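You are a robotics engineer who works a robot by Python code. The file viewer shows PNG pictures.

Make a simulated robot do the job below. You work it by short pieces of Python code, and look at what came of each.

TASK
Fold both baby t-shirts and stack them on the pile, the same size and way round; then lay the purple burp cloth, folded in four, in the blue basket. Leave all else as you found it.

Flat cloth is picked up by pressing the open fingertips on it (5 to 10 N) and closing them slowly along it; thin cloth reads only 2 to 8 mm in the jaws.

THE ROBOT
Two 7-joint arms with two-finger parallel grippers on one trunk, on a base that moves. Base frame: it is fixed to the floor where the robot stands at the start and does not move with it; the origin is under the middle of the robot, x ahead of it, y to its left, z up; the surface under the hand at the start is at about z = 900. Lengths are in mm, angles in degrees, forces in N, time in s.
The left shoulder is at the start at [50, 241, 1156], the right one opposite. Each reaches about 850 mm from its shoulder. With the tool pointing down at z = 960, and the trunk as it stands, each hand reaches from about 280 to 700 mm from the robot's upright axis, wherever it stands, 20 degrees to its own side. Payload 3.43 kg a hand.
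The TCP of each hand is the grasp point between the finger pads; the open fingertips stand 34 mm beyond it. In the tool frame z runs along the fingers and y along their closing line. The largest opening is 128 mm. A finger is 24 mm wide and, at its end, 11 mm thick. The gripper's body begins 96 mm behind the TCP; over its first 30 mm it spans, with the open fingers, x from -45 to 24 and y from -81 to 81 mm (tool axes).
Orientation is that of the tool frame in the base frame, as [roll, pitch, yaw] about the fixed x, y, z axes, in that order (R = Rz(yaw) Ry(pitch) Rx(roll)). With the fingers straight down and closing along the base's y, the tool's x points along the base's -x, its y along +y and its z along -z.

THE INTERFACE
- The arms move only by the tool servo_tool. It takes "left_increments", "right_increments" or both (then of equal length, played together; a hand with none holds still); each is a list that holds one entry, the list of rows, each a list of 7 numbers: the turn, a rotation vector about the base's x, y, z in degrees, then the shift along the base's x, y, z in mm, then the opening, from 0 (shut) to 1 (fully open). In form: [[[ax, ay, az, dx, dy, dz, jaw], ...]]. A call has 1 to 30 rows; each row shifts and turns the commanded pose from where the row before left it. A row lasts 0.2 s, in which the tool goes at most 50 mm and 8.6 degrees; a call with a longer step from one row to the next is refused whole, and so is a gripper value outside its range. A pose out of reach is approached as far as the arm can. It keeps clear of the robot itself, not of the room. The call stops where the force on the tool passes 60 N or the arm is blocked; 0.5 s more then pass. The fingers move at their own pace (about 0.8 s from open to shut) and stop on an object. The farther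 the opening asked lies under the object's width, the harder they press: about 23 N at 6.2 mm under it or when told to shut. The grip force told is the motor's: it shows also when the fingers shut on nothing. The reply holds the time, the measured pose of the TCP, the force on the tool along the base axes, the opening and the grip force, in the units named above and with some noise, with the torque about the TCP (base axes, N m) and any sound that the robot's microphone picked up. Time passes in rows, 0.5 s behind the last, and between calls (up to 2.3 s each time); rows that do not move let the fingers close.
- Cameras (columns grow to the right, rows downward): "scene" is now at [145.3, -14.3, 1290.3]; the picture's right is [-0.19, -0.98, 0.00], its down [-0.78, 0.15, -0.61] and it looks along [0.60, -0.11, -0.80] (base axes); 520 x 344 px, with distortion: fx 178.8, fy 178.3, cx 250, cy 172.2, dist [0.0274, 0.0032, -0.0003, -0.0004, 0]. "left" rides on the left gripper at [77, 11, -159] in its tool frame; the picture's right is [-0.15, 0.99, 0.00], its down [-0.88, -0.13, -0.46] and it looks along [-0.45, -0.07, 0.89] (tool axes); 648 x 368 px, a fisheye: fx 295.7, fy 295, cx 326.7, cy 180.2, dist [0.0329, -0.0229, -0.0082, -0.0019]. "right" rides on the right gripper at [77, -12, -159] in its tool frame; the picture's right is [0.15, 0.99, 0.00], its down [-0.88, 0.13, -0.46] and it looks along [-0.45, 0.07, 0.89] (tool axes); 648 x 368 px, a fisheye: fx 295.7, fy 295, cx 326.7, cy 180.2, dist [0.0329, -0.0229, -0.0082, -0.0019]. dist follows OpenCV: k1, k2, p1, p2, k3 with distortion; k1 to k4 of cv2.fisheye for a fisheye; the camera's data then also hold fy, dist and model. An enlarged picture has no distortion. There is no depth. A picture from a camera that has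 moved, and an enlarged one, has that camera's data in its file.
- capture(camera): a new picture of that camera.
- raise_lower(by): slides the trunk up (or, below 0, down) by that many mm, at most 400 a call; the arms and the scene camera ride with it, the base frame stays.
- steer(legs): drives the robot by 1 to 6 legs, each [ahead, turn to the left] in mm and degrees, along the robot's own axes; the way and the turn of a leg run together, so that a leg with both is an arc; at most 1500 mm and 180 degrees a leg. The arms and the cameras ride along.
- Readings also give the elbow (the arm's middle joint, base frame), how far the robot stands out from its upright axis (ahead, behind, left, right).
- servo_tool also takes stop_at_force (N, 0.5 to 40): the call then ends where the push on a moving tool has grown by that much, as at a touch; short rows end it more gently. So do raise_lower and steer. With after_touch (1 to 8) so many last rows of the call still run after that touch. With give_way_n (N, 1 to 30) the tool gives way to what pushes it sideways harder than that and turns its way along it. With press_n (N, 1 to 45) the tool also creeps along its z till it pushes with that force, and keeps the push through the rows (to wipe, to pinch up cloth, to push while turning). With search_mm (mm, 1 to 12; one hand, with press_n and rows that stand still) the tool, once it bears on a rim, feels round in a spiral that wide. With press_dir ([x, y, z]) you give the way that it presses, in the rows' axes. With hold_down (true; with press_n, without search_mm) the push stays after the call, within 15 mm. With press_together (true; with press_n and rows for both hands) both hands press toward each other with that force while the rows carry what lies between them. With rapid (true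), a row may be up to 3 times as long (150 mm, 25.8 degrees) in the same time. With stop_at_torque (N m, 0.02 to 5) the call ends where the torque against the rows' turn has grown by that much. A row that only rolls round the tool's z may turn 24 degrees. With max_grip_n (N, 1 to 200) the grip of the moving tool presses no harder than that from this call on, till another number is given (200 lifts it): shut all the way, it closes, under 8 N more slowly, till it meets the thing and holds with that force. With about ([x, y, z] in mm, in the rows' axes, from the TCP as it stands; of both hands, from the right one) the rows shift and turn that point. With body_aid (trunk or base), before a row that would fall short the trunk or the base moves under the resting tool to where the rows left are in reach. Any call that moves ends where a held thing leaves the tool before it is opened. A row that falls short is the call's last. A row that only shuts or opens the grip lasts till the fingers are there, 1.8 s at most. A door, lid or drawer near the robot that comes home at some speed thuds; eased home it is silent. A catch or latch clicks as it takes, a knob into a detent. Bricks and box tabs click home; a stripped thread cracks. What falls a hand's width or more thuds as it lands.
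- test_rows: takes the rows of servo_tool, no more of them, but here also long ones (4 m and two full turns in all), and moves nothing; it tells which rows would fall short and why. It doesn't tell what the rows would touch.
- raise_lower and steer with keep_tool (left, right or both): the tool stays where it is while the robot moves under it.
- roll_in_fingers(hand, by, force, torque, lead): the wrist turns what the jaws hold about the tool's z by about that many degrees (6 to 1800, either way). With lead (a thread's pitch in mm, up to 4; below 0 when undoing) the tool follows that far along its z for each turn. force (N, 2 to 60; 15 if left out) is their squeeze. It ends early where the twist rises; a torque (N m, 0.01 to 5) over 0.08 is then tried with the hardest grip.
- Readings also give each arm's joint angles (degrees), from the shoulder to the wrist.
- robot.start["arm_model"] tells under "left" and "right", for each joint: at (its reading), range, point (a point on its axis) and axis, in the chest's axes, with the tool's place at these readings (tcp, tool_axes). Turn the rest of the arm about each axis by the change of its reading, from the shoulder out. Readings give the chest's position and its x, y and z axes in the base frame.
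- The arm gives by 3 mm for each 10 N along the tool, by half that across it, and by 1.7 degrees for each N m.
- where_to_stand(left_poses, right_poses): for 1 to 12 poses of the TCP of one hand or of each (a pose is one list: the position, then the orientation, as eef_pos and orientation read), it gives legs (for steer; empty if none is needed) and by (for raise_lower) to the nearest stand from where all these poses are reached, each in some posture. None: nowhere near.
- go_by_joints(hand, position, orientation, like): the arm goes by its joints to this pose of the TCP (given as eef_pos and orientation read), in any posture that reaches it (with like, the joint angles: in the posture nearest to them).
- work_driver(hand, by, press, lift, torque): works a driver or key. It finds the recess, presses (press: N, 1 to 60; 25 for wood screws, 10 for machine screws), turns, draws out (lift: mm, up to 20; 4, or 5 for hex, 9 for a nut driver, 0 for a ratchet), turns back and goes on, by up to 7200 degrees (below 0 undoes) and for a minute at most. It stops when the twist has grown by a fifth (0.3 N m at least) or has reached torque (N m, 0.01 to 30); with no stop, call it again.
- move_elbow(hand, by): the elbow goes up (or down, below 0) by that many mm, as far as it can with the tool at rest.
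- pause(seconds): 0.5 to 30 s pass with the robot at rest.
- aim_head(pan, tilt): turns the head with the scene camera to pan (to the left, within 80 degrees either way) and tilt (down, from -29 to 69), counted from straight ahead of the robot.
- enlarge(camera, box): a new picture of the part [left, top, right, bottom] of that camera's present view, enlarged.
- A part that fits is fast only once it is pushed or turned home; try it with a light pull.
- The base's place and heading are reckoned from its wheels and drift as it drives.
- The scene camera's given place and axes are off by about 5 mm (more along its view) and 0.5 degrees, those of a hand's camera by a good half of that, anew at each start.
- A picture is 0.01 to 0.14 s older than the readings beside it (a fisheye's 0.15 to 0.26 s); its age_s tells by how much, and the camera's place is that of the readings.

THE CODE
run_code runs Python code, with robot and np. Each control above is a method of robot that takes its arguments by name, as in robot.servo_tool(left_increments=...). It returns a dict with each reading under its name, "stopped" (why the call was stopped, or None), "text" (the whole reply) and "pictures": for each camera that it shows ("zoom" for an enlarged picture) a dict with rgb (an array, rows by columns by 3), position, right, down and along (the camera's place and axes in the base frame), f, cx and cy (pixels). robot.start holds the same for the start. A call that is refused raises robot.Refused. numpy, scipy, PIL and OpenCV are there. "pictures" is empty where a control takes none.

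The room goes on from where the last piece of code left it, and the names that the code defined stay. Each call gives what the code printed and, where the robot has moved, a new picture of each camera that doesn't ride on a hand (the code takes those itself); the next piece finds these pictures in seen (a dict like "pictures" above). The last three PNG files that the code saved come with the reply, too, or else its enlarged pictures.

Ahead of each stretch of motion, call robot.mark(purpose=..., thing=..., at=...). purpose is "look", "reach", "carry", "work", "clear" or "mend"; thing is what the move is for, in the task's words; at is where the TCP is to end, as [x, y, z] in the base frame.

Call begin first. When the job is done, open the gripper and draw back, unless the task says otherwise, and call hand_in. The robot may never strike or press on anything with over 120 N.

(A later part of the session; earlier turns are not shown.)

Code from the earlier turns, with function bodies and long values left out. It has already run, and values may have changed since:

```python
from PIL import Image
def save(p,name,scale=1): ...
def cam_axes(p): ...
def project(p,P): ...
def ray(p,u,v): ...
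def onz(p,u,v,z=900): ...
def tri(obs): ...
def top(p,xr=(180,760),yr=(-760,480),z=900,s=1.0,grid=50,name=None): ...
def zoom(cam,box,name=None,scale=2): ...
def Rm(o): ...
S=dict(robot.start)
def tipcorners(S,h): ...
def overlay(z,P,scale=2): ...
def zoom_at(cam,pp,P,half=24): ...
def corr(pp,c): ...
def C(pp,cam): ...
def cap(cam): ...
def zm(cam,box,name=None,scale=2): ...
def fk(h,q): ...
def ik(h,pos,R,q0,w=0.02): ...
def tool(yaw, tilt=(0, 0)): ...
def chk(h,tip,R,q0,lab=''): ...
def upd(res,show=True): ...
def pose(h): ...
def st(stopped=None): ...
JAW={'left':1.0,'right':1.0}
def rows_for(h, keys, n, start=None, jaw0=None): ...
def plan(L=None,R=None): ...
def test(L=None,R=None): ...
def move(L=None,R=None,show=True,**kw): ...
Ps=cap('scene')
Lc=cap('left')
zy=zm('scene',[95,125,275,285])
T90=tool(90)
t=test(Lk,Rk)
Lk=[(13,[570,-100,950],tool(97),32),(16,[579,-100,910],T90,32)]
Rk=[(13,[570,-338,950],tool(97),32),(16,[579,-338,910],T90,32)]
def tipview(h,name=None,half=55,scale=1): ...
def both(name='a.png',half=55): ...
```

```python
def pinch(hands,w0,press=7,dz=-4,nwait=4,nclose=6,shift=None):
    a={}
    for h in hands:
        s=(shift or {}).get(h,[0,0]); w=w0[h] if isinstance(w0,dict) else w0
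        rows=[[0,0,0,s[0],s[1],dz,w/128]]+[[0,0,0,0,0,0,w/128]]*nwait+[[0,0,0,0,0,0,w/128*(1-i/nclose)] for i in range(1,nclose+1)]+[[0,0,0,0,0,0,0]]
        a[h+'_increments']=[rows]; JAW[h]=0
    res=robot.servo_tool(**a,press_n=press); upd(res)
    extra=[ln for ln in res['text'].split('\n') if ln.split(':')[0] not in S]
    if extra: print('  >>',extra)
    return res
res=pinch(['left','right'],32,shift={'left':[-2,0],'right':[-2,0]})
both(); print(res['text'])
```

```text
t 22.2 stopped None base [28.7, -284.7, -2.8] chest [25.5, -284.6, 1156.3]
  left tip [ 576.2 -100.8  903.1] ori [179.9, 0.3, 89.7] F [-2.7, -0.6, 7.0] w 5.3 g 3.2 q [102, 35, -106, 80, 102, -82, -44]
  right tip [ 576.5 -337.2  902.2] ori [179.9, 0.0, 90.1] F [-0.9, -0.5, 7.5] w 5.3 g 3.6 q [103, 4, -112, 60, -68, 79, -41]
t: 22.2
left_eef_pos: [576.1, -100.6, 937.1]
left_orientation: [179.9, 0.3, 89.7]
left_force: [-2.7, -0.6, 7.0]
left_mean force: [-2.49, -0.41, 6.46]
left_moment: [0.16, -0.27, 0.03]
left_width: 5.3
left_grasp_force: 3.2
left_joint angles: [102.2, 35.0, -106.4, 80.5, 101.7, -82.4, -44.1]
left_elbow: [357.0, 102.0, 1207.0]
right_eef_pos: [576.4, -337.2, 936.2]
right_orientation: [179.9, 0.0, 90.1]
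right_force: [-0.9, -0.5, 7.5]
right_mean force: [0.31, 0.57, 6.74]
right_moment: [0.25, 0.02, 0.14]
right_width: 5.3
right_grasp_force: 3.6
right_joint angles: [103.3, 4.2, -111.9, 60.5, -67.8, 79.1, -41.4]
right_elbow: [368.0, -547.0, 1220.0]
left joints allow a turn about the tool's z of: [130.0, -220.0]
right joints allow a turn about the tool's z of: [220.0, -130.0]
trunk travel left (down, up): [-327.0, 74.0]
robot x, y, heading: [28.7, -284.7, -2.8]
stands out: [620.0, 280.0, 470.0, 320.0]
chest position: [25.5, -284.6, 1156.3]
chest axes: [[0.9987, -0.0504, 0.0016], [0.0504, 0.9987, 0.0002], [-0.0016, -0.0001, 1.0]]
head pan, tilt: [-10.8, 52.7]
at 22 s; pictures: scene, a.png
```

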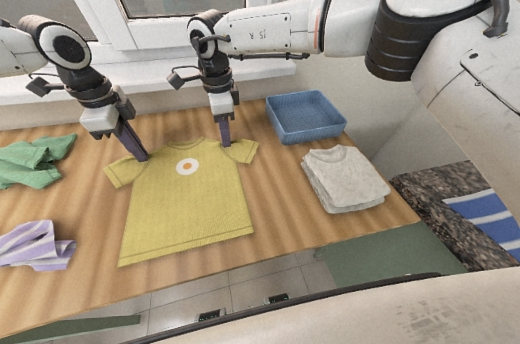

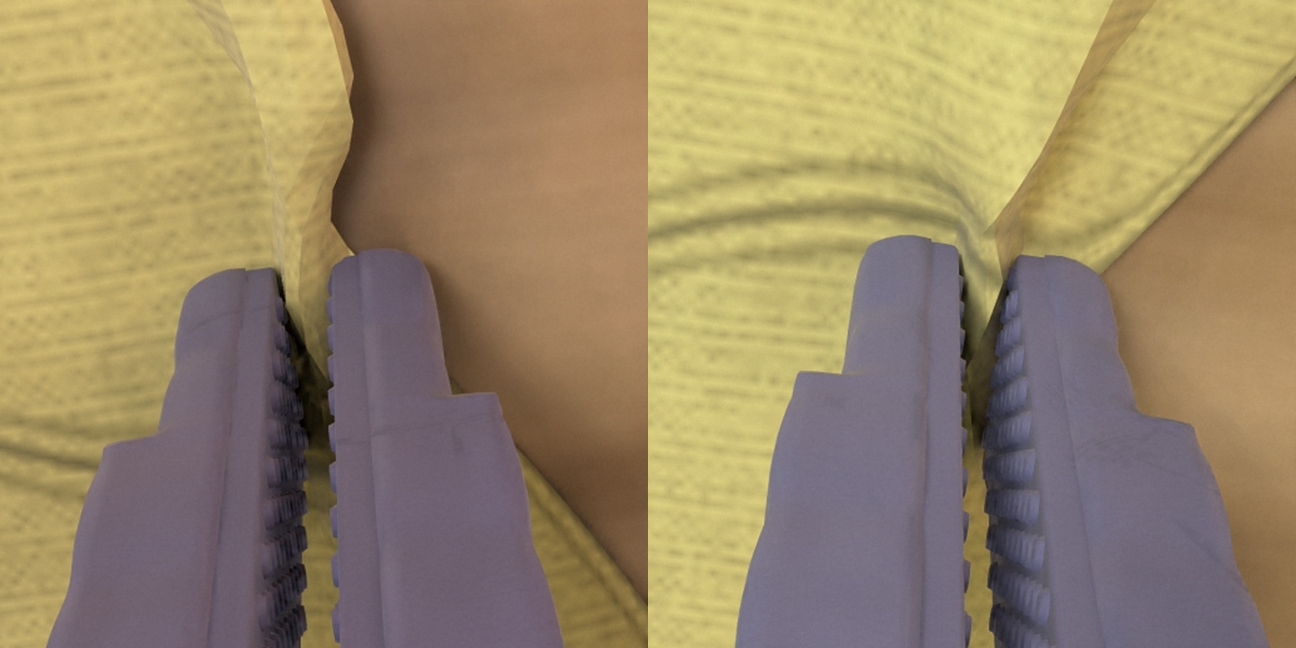

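```python
Lk=[(4,[577,-101,945],T90,0),(18,[640,-146,1230],tool(90,(38,0)),0)]
Rk=[(4,[577,-337,945],T90,0),(18,[640,-385,1230],tool(90,(38,0)),0)]
t=test(Lk,Rk)
if t.get('every row is in reach') is not None and 'every row is in reach' in t['text']:
    robot.mark(purpose='work',thing='yellow baby t-shirt',at=[619,-146,1257])
    move(Lk,Rk)
    zm('scene',[90,20,330,190],'a.png'); save(cap('left'),'b.png',1.5)
```

```text
every row is in reach
t 26.3 stopped None base [28.7, -284.7, -2.8] chest [27.0, -284.5, 1155.2]
  left tip [ 640.5 -145.6 1226.1] ori [142.0, -0.2, 90.2] F [-1.3, -2.3, 1.0] w 3.0 g 23.2 q [130, 30, -97, 81, 92, -86, -37]
  right tip [ 640.8 -385.4 1226.2] ori [142.1, 0.0, 89.9] F [2.0, 1.8, -0.9] w 3.5 g 23.1 q [134, 16, -105, 71, -79, 78, -38]
at 27 s; pictures: scene, a.png, b.png
```

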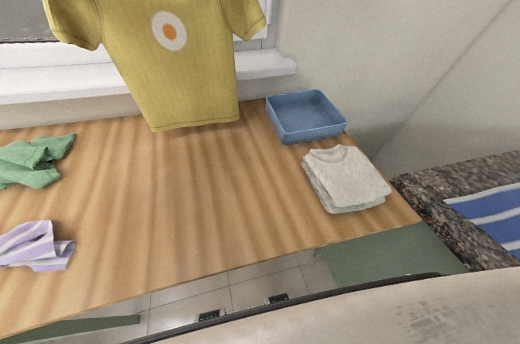

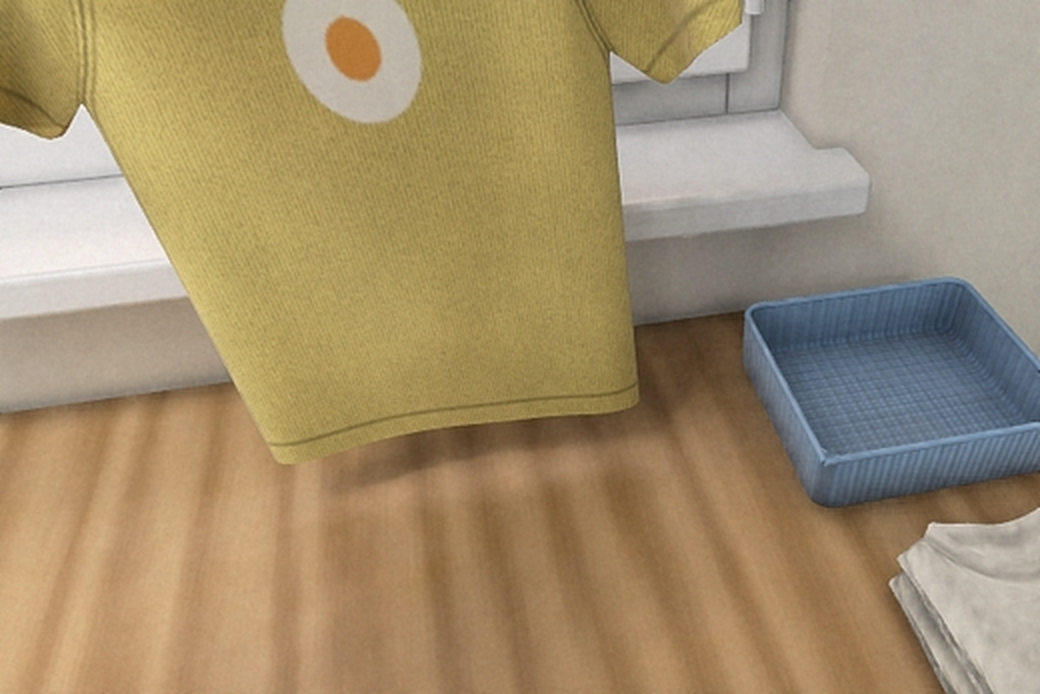

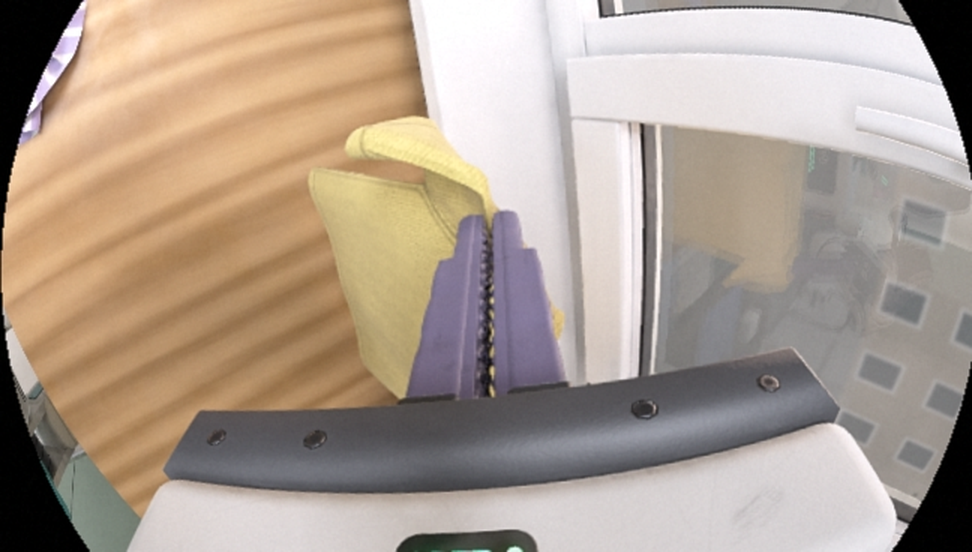

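```python
def path2(keys,yl,yr):
    return [(t,[x,yl,z],R,j) for t,x,z,R,j in keys],[(t,[x,yr,z],R,j) for t,x,z,R,j in keys]
Lk,Rk=path2([(4,628,1172,tool(90,(38,0)),0),(13,480,1020,tool(90,(32,0)),0),(20,375,932,tool(90,(22,0)),0),(24,343,914,tool(90,(18,0)),0)],-146,-385)
t=test(Lk,Rk)
if 'every row is in reach' in t['text']:
    move(Lk,Rk); both(half=90)
```

```text
left hand would fall short: row 19, 20, 21, 22, 24 (row 19: joint 4 at its end (1 is at the shoulder); short by 17.0 mm and 1.0 degrees; the last pose is in reach with the trunk moved by -100.0 mm; with body_aid the robot looks for a place from which the rows are in reach)
at 28 s; pictures: scene
```

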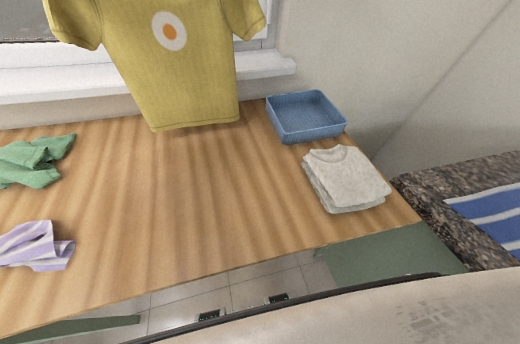

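```python
Lk,Rk=path2([(4,628,1172,tool(90,(37,0)),0),(13,480,1020,tool(90,(26,0)),0),(20,377,932,tool(90,(15,0)),0),(24,346,914,tool(90,(11,0)),0)],-146,-385)
t=test(Lk,Rk)
if 'every row is in reach' in t['text']:
    robot.mark(purpose='work',thing='yellow baby t-shirt',at=[340,-146,947])
    move(Lk,Rk); both(half=90)
```

```text
every row is in reach
t 33.2 stopped None base [28.7, -284.7, -2.8] chest [26.9, -284.5, 1155.2]
  left tip [ 345.8 -145.4  913.8] ori [169.1, 0.3, 90.1] F [-1.0, -0.1, -0.2] w 3.0 g 22.6 q [114, 45, -107, 144, 89, -78, 10]
  right tip [ 345.5 -385.2  912.9] ori [168.9, -0.2, 90.0] F [2.8, 1.5, 0.2] w 3.5 g 23.5 q [124, 25, -115, 135, -85, 65, 11]
at 33 s; pictures: scene, a.png
```

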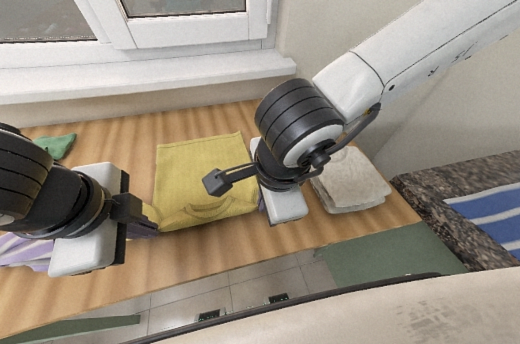

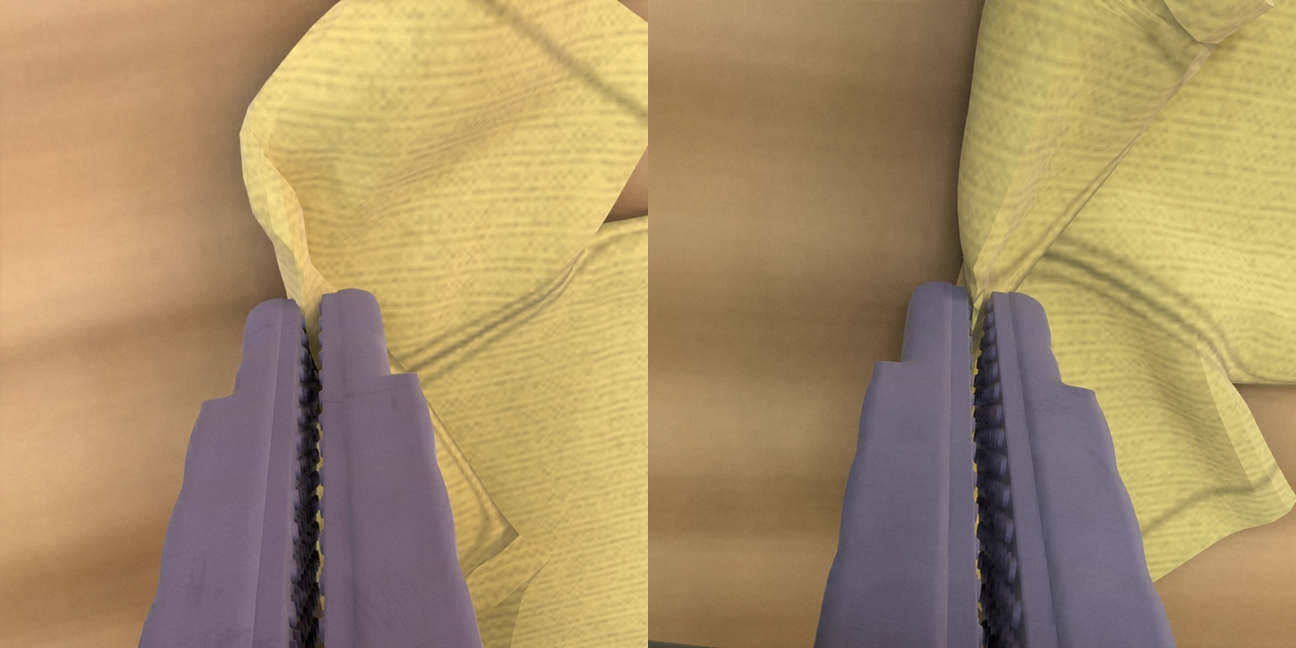

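```python
robot.mark(purpose='clear',thing='yellow baby t-shirt',at=[300,-146,985])
Lk,Rk=path2([(4,346,915,tool(90,(9,0)),50),(9,305,921,tool(90,(-2,0)),50),(12,298,960,tool(90,(-4,0)),50)],-146,-385)
t=test(Lk,Rk)
if 'every row is in reach' in t['text']:
    move(Lk,Rk); save(cap('left'),'a.png',2); save(cap('right'),'b.png',2)
```

```text
every row is in reach
t 36.1 stopped None base [28.7, -284.7, -2.8] chest [27.0, -284.6, 1155.9]
  left tip [ 298.5 -146.3  960.9] ori [-176.1, -0.3, 90.0] F [-1.0, -0.8, -0.9] w 50.1 g 0.1 q [118, 46, -100, 137, 114, -83, 1]
  right tip [ 298.1 -385.1  960.5] ori [-176.0, 0.3, 90.0] F [1.0, 0.5, -2.0] w 49.9 g 0.1 q [124, 29, -107, 129, -61, 74, -2]
at 36 s; pictures: scene, a.png, b.png
```

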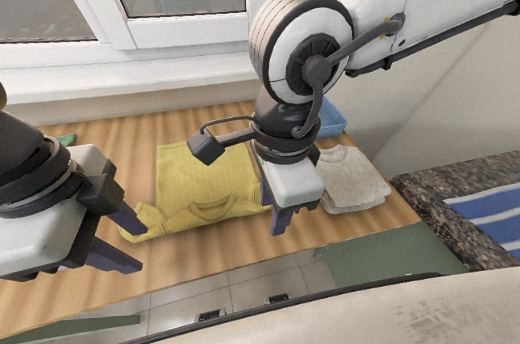

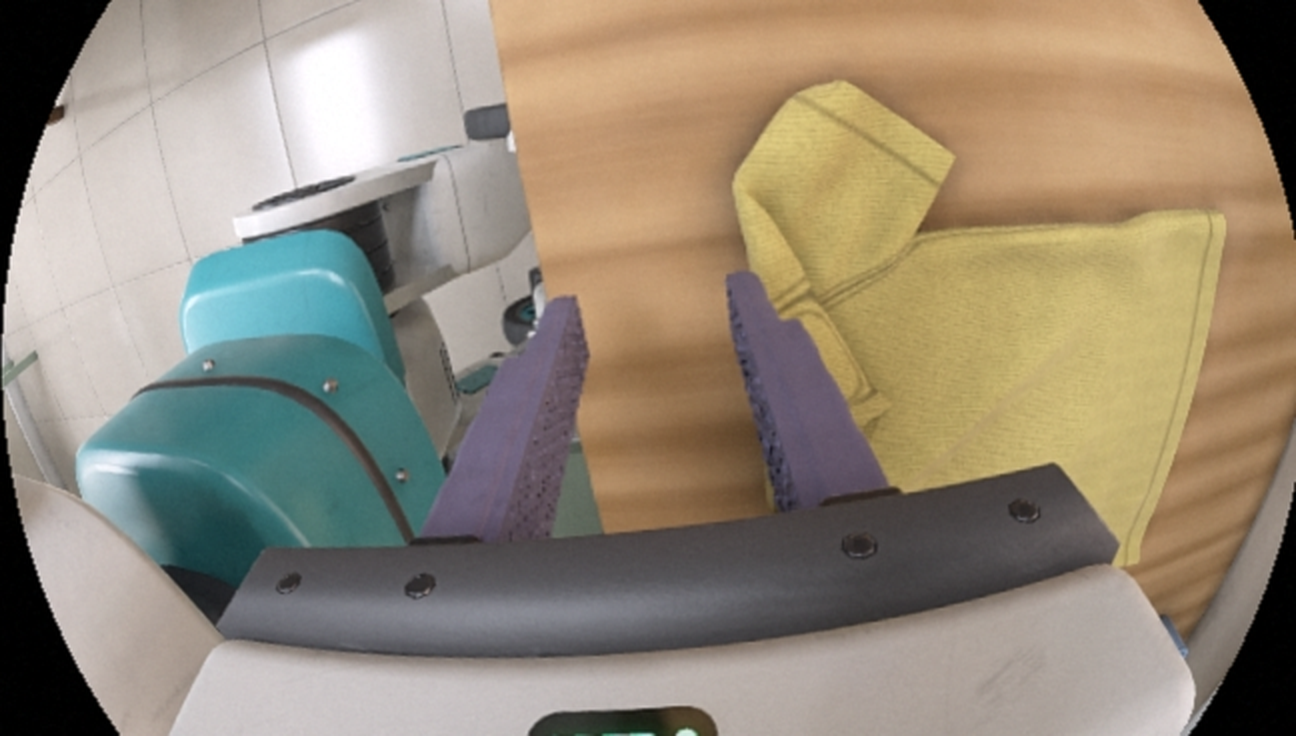

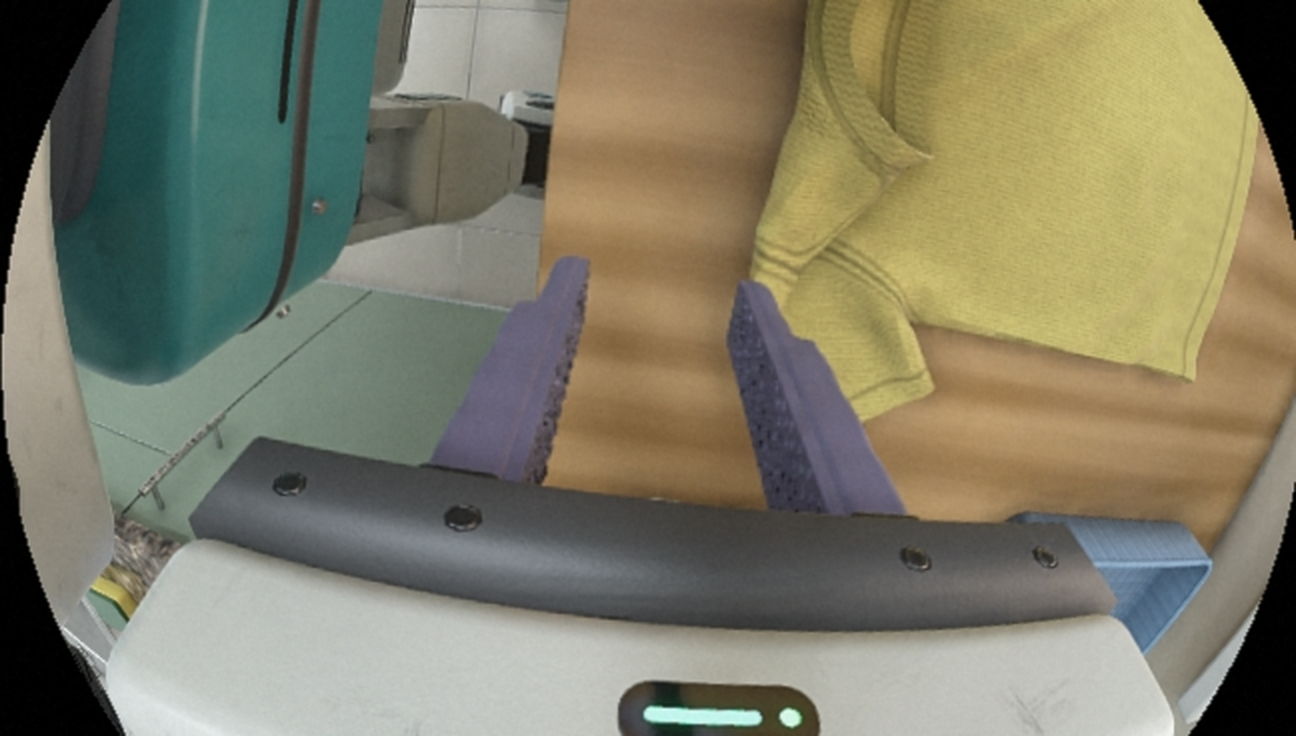

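```python
zs=zm('scene',[150,175,270,245],'a.png')
top(zs,xr=(280,480),yr=(-400,-130),z=906,s=4,name='b.png',grid=20);
zr=zm('right',[370,10,490,150],'c.png',1.5)
```

```text
at 36 s; pictures: a.png, b.png, c.png
```

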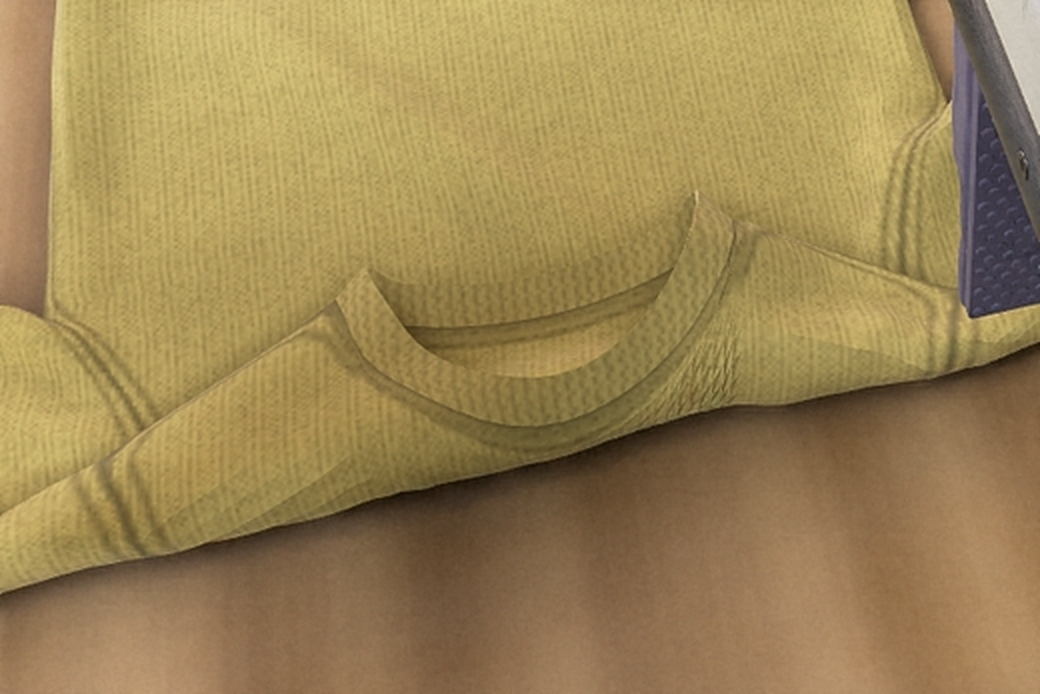

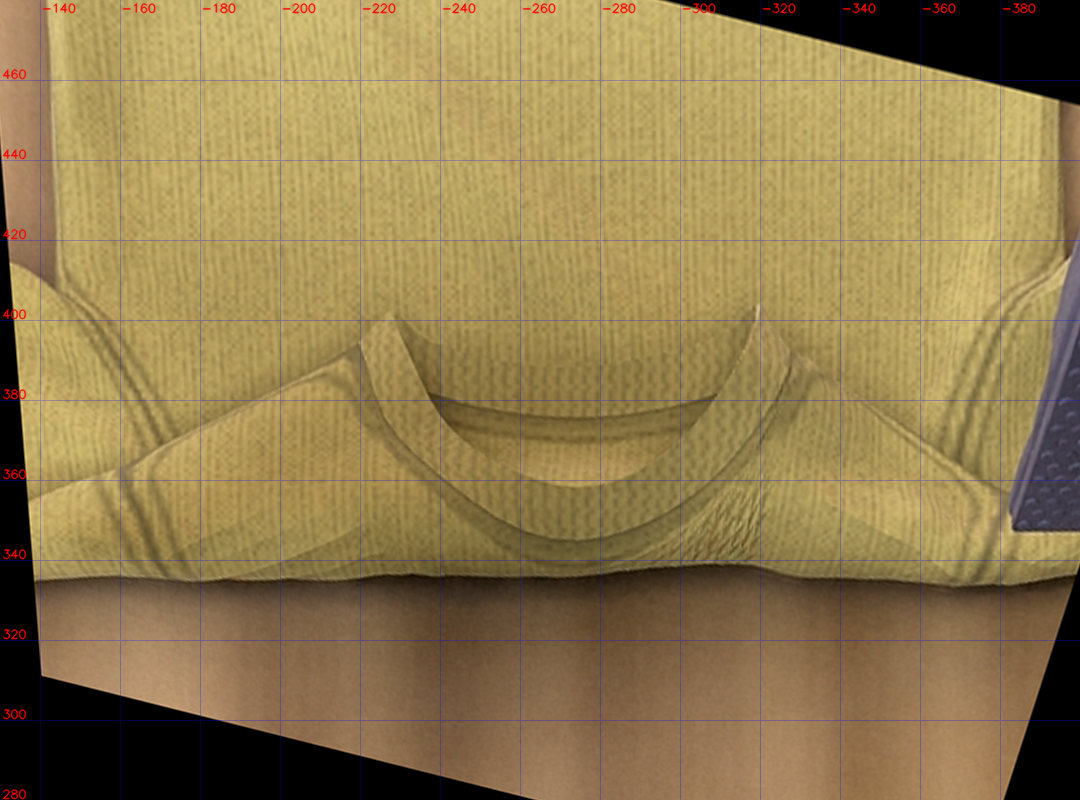

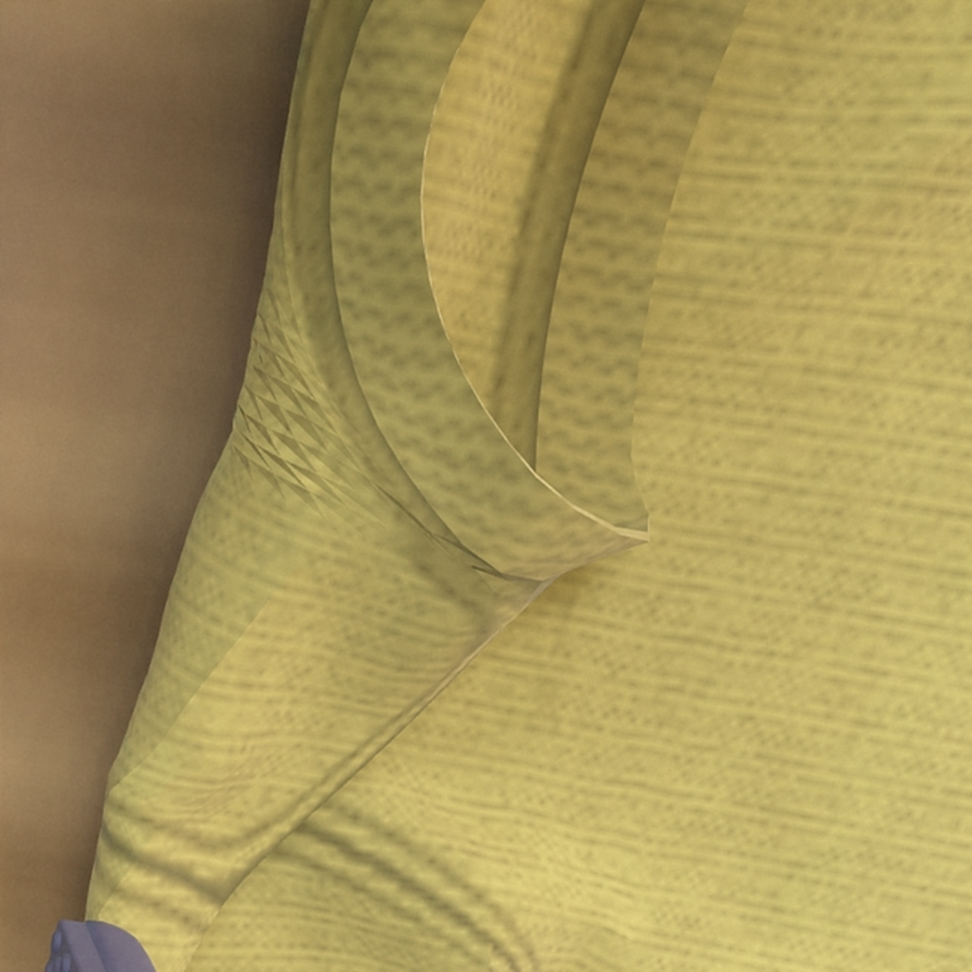

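```python
print('tipR',tri([(zs,696/2,191/2),(zr,648/1.5,536/1.5)]))
print('band end',tri([(zs,738/2,226/2),(zr,545/1.5,580/1.5)]))
print('front neck mid',tri([(zs,520/2,377/2),(zr,424/1.5,175/1.5)]))
print('back neck mid',tri([(zs,530/2,272/2),(zr,685/1.5,165/1.5)]))
print('sh seam',tri([(zs,945/2,292/2),(zr,240/1.5,880/1.5)]))
```

```text
tipR (array([ 399.16, -319.54,  913.25]), [0.07737415774105288, 0.07737415774102757])
band end (array([ 390.83, -328.55,  903.82]), [0.4349864392743284, 0.4349864392745129])
front neck mid (array([ 354.22, -274.43,  916.49]), [7.8584905931620685, 7.858490593162073])
back neck mid (array([ 392.29, -272.62,  900.21]), [1.9171080205059903, 1.9171080205059485])
sh seam (array([ 359.24, -380.61,  900.64]), [0.7947958643375634, 0.7947958643376974])
at 36 s; pictures: none, as the robot has not moved
```

```python
T180=tool(180)
Rk=[(12,[425,-278,945],tool(172),80),(15,[426,-273.5,908],T180,80),(17,[405,-273.5,905],T180,80),(23,[335,-273.5,907],tool(180,(-5,0)),80),(27,[290,-273.5,912],tool(180,(-10,0)),80),(30,[288,-270,960],tool(180,(-10,0)),70)]
Lk=[(8,[400,-60,1040],tool(130),40),(18,[560,-60,1040],T180,32),(30,None,None,None)]
t=test(Lk,Rk)
if 'every row is in reach' in t['text']:
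    robot.mark(purpose='mend',thing='yellow baby t-shirt',at=[294,-270,993])
    move(Lk,Rk); save(cap('left'),'a.png',2); save(cap('right'),'b.png',2)
```

```text
TOO FAST right_increments 21.577054793508957 8.677465931352808
every row is in reach
TOO FAST right_increments 21.577054793508957 8.677465931352808
Traceback (most recent call last):
  File "code23", line 7, in <module>
    move(Lk,Rk); save(cap('left'),'a.png',2); save(cap('right'),'b.png',2)
    ~~~~^^^^^^^
  File "code12", line 41, in move
    a=plan(L,R); res=robot.servo_tool(**a,**kw)
                     ~~~~~~~~~~~~~~~~^^^^^^^^^^
Refused: row 7 steps farther than a row can; nothing moved
at 36 s; pictures: scene
```

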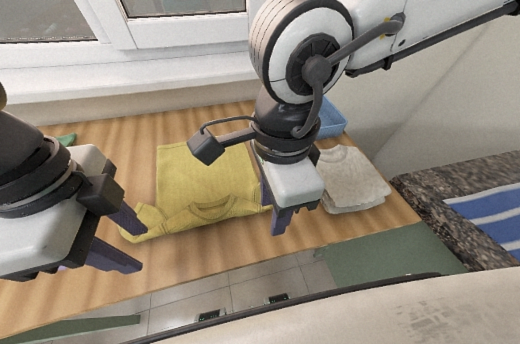

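```python
def ok(L=None,R=None):
    a=plan(L,R)
    for k,v in a.items():
        v=np.array(v[0])
        if np.linalg.norm(v[:,3:6],axis=1).max()>50 or np.linalg.norm(v[:,:3],axis=1).max()>8.6: return False
    t=robot.test_rows(**a); print(t['text']); return t['text'].startswith('every row is in reach')
Rk[0]=(12,[425,-278,945],tool(168),80)
if ok(Lk,Rk):
    move(Lk,Rk); save(cap('left'),'a.png',2); save(cap('right'),'b.png',2)
```

```text
every row is in reach
t 42.6 stopped None base [28.7, -284.7, -2.8] chest [26.9, -284.5, 1155.8]
  left tip [ 560.   -59.8 1039.3] ori [-179.9, -0.2, 179.9] F [0.5, 0.8, 0.0] w 31.3 g 0.0 q [120, 38, -109, 79, 113, -95, 40]
  right tip [ 288.2 -269.9  960.6] ori [179.9, -9.9, -179.8] F [1.0, 0.1, -2.3] w 69.9 g 0.0 q [109, 8, -93, 111, -62, 82, -84]
at 43 s; pictures: scene, a.png, b.png
```

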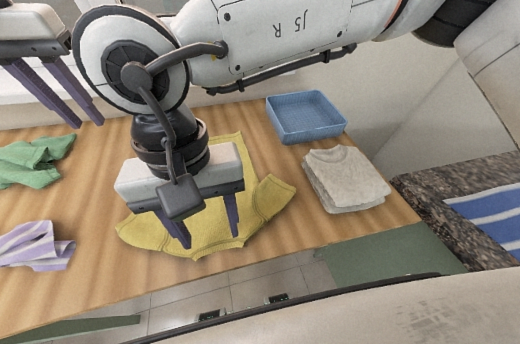

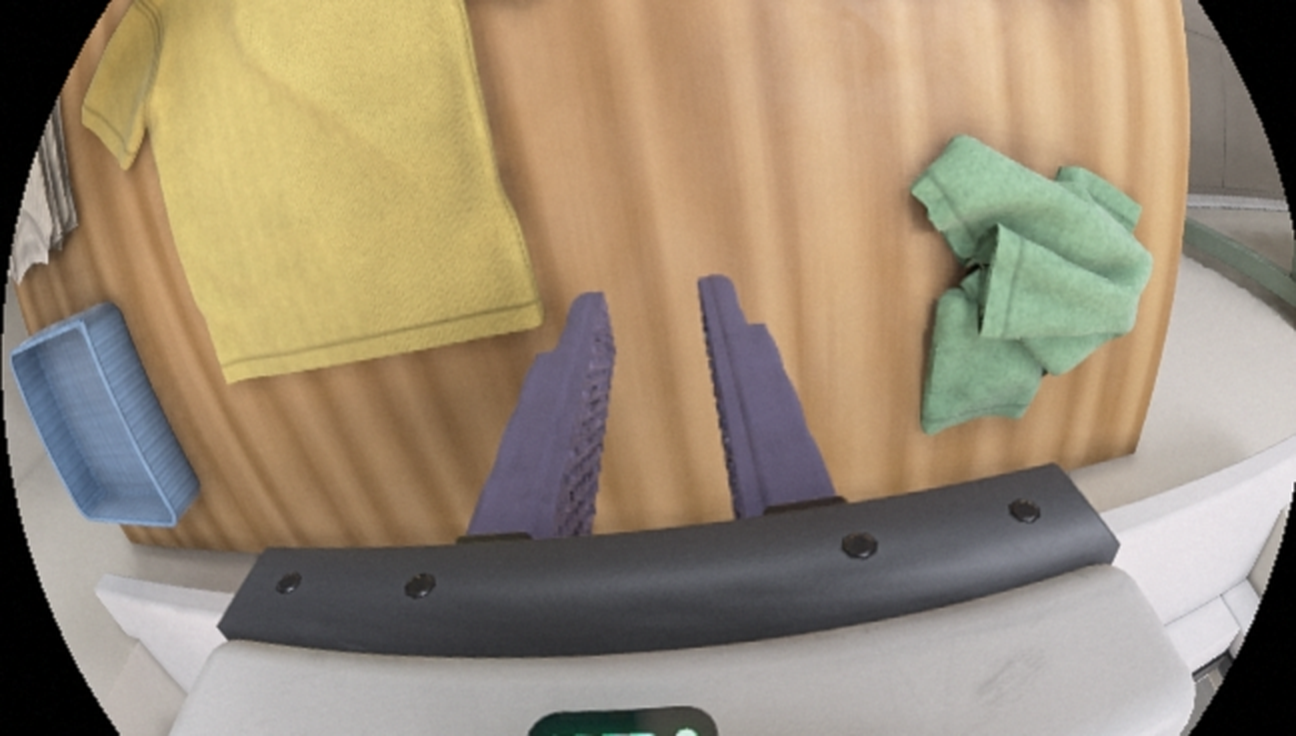

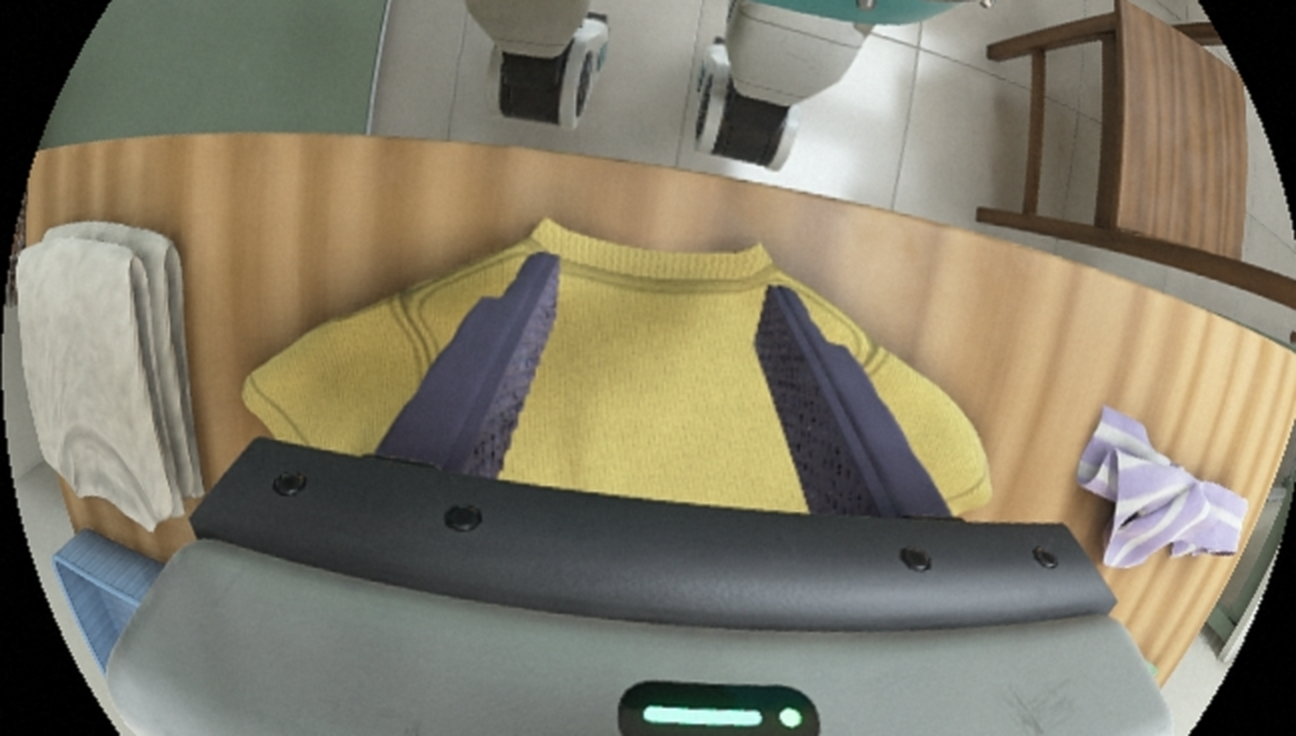

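```python
def tops(xr=(230,680),yr=(-520,-20),z=903,s=2,cams=('scene','left','right'),grid=50):
    out={}
    for c,n in zip(cams,'abc'):
        out[c]=cap(c); top(out[c],xr=xr,yr=yr,z=z,s=s,name=n+'.png',grid=grid)
    return out
V=tops()
zl=zm('left',[150,0,300,60]); top(zl,xr=(230,680),yr=(-520,-20),z=903,s=2,name='c2.png');
```

```text
at 43 s; pictures: b.png, c.png, c2.png
```

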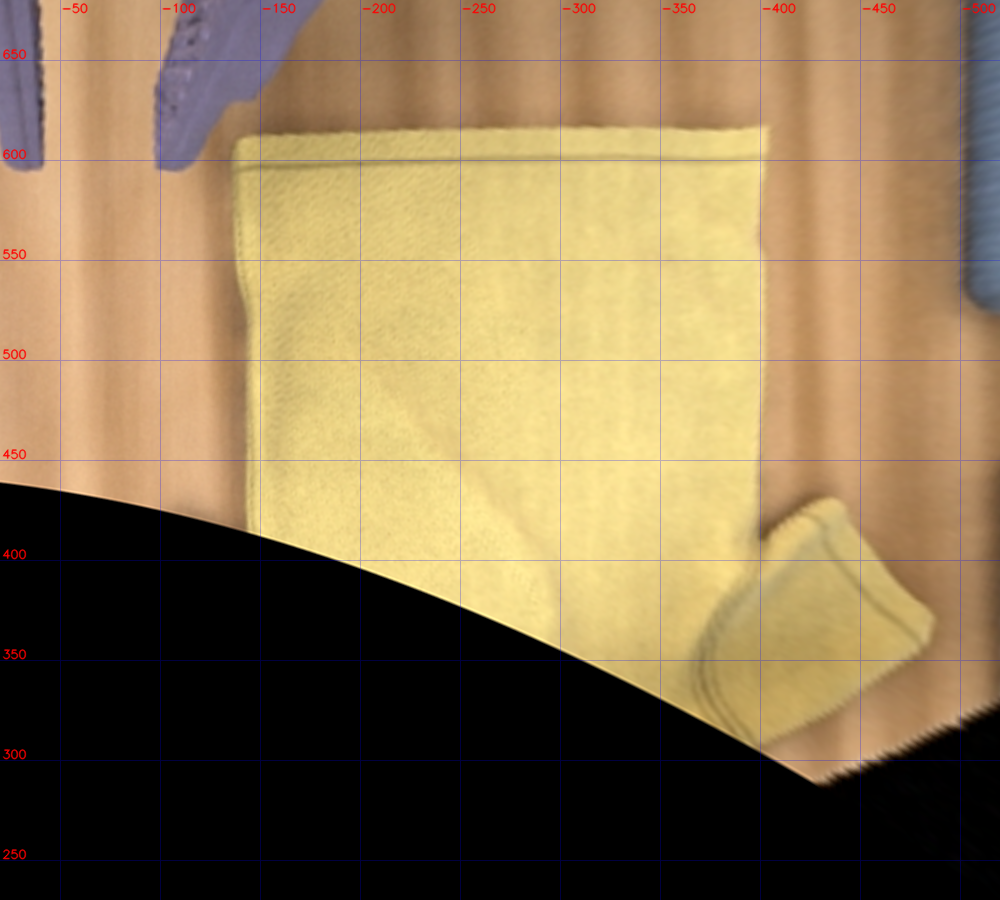

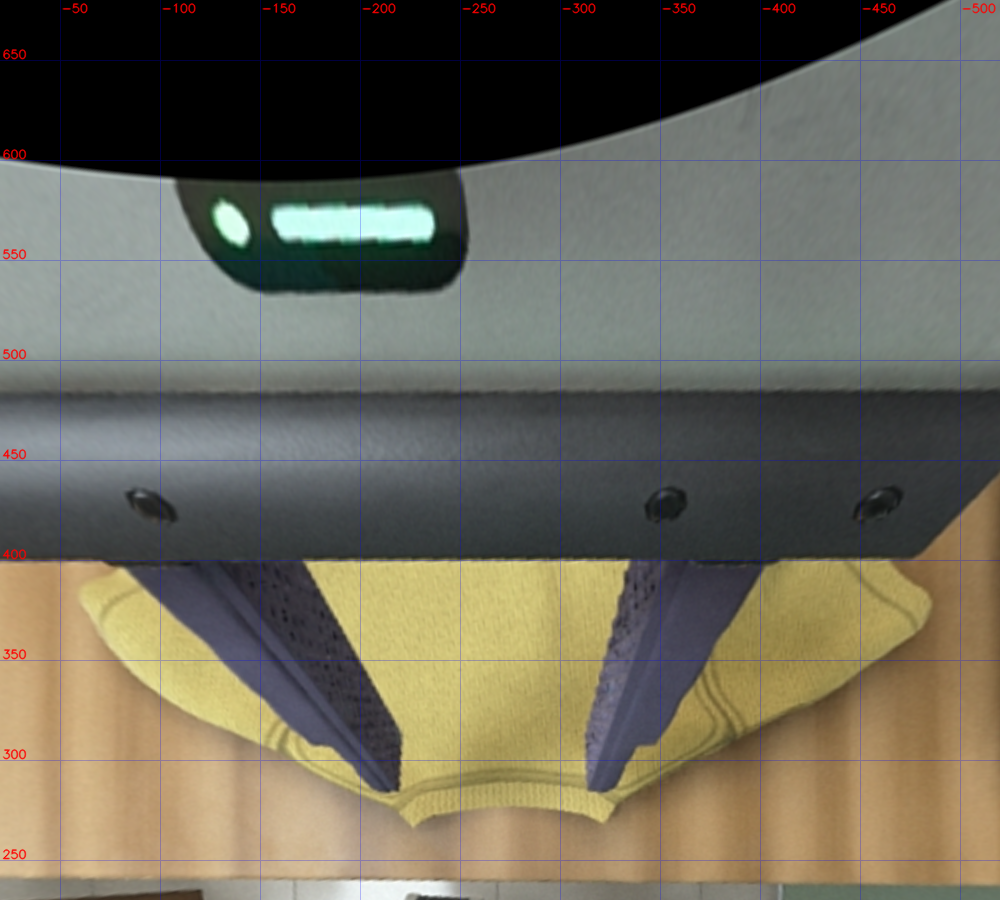

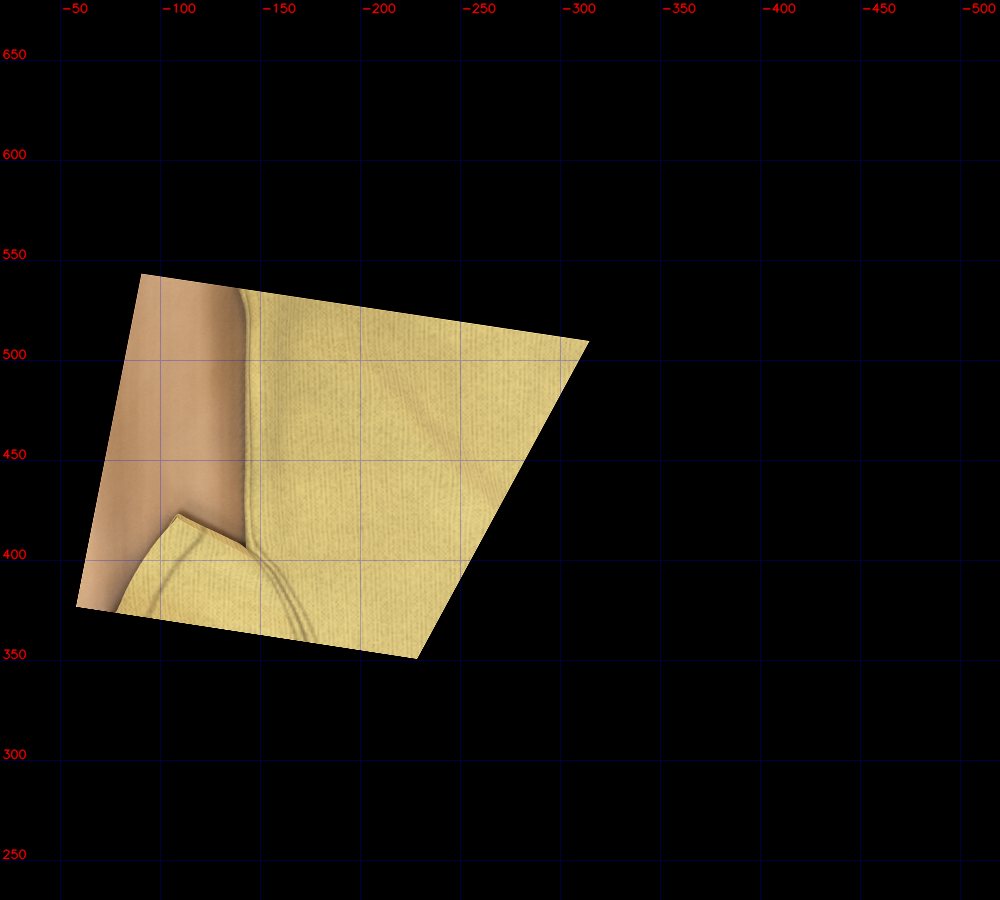

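```python
s1=zm('scene',[110,200,185,262],'a.png'); s2=zm('left',[215,0,300,40],'b.png',1.5); s3=zm('scene',[235,160,305,235],'c.png')
```

```text
at 43 s; pictures: a.png, b.png, c.png
```

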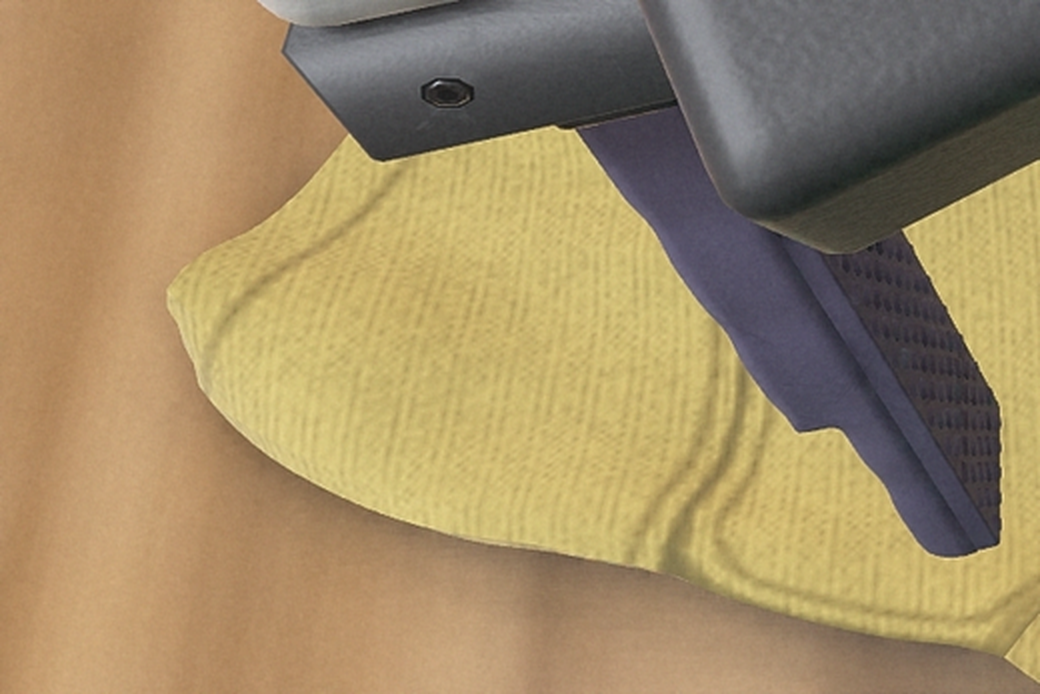

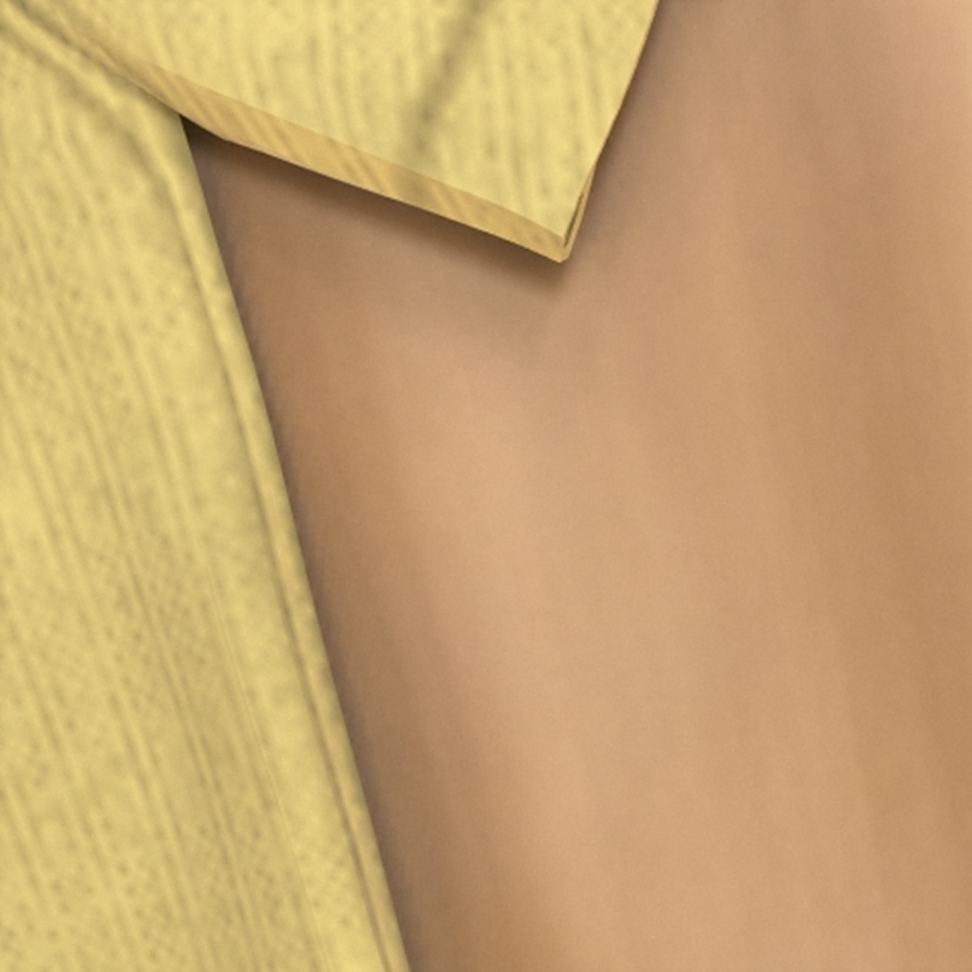

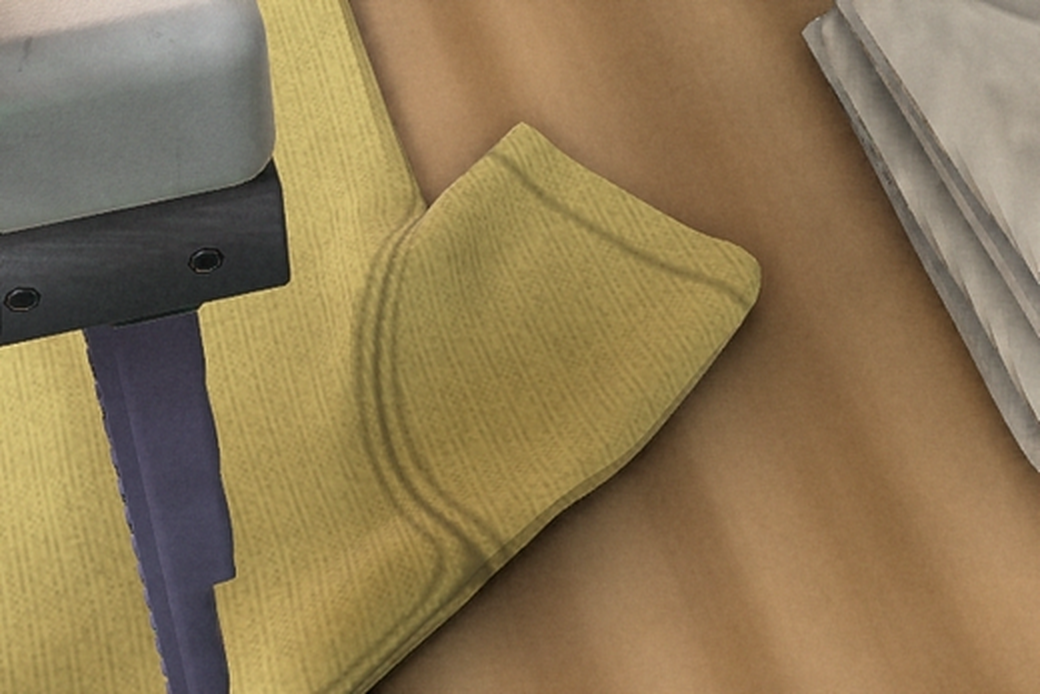

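```python
Lk=[(9,[590,-145,945],T180,26),(13,[592,-153,909],T180,26)]
Rk=[(9,[378,-105,950],T180,26),(13,[386,-92,910],T180,26)]
if ok(Lk,Rk):
    robot.mark(purpose='reach',thing='yellow baby t-shirt',at=[592,-153,937])
    move(Lk,Rk); both(half=70)
```

```text
right hand would fall short: row 7, 8, 9, 10, 11, 12 (row 7: the arm would meet the robot's body; short by 7.0 mm and 0.0 degrees; no clear posture reaches the last pose from here; it does with the tool turned by [15.0, 0.0, 0.0] degrees about the base axes; with body_aid the robot looks for a place from which the rows are in reach)
at 43 s; pictures: scene
```

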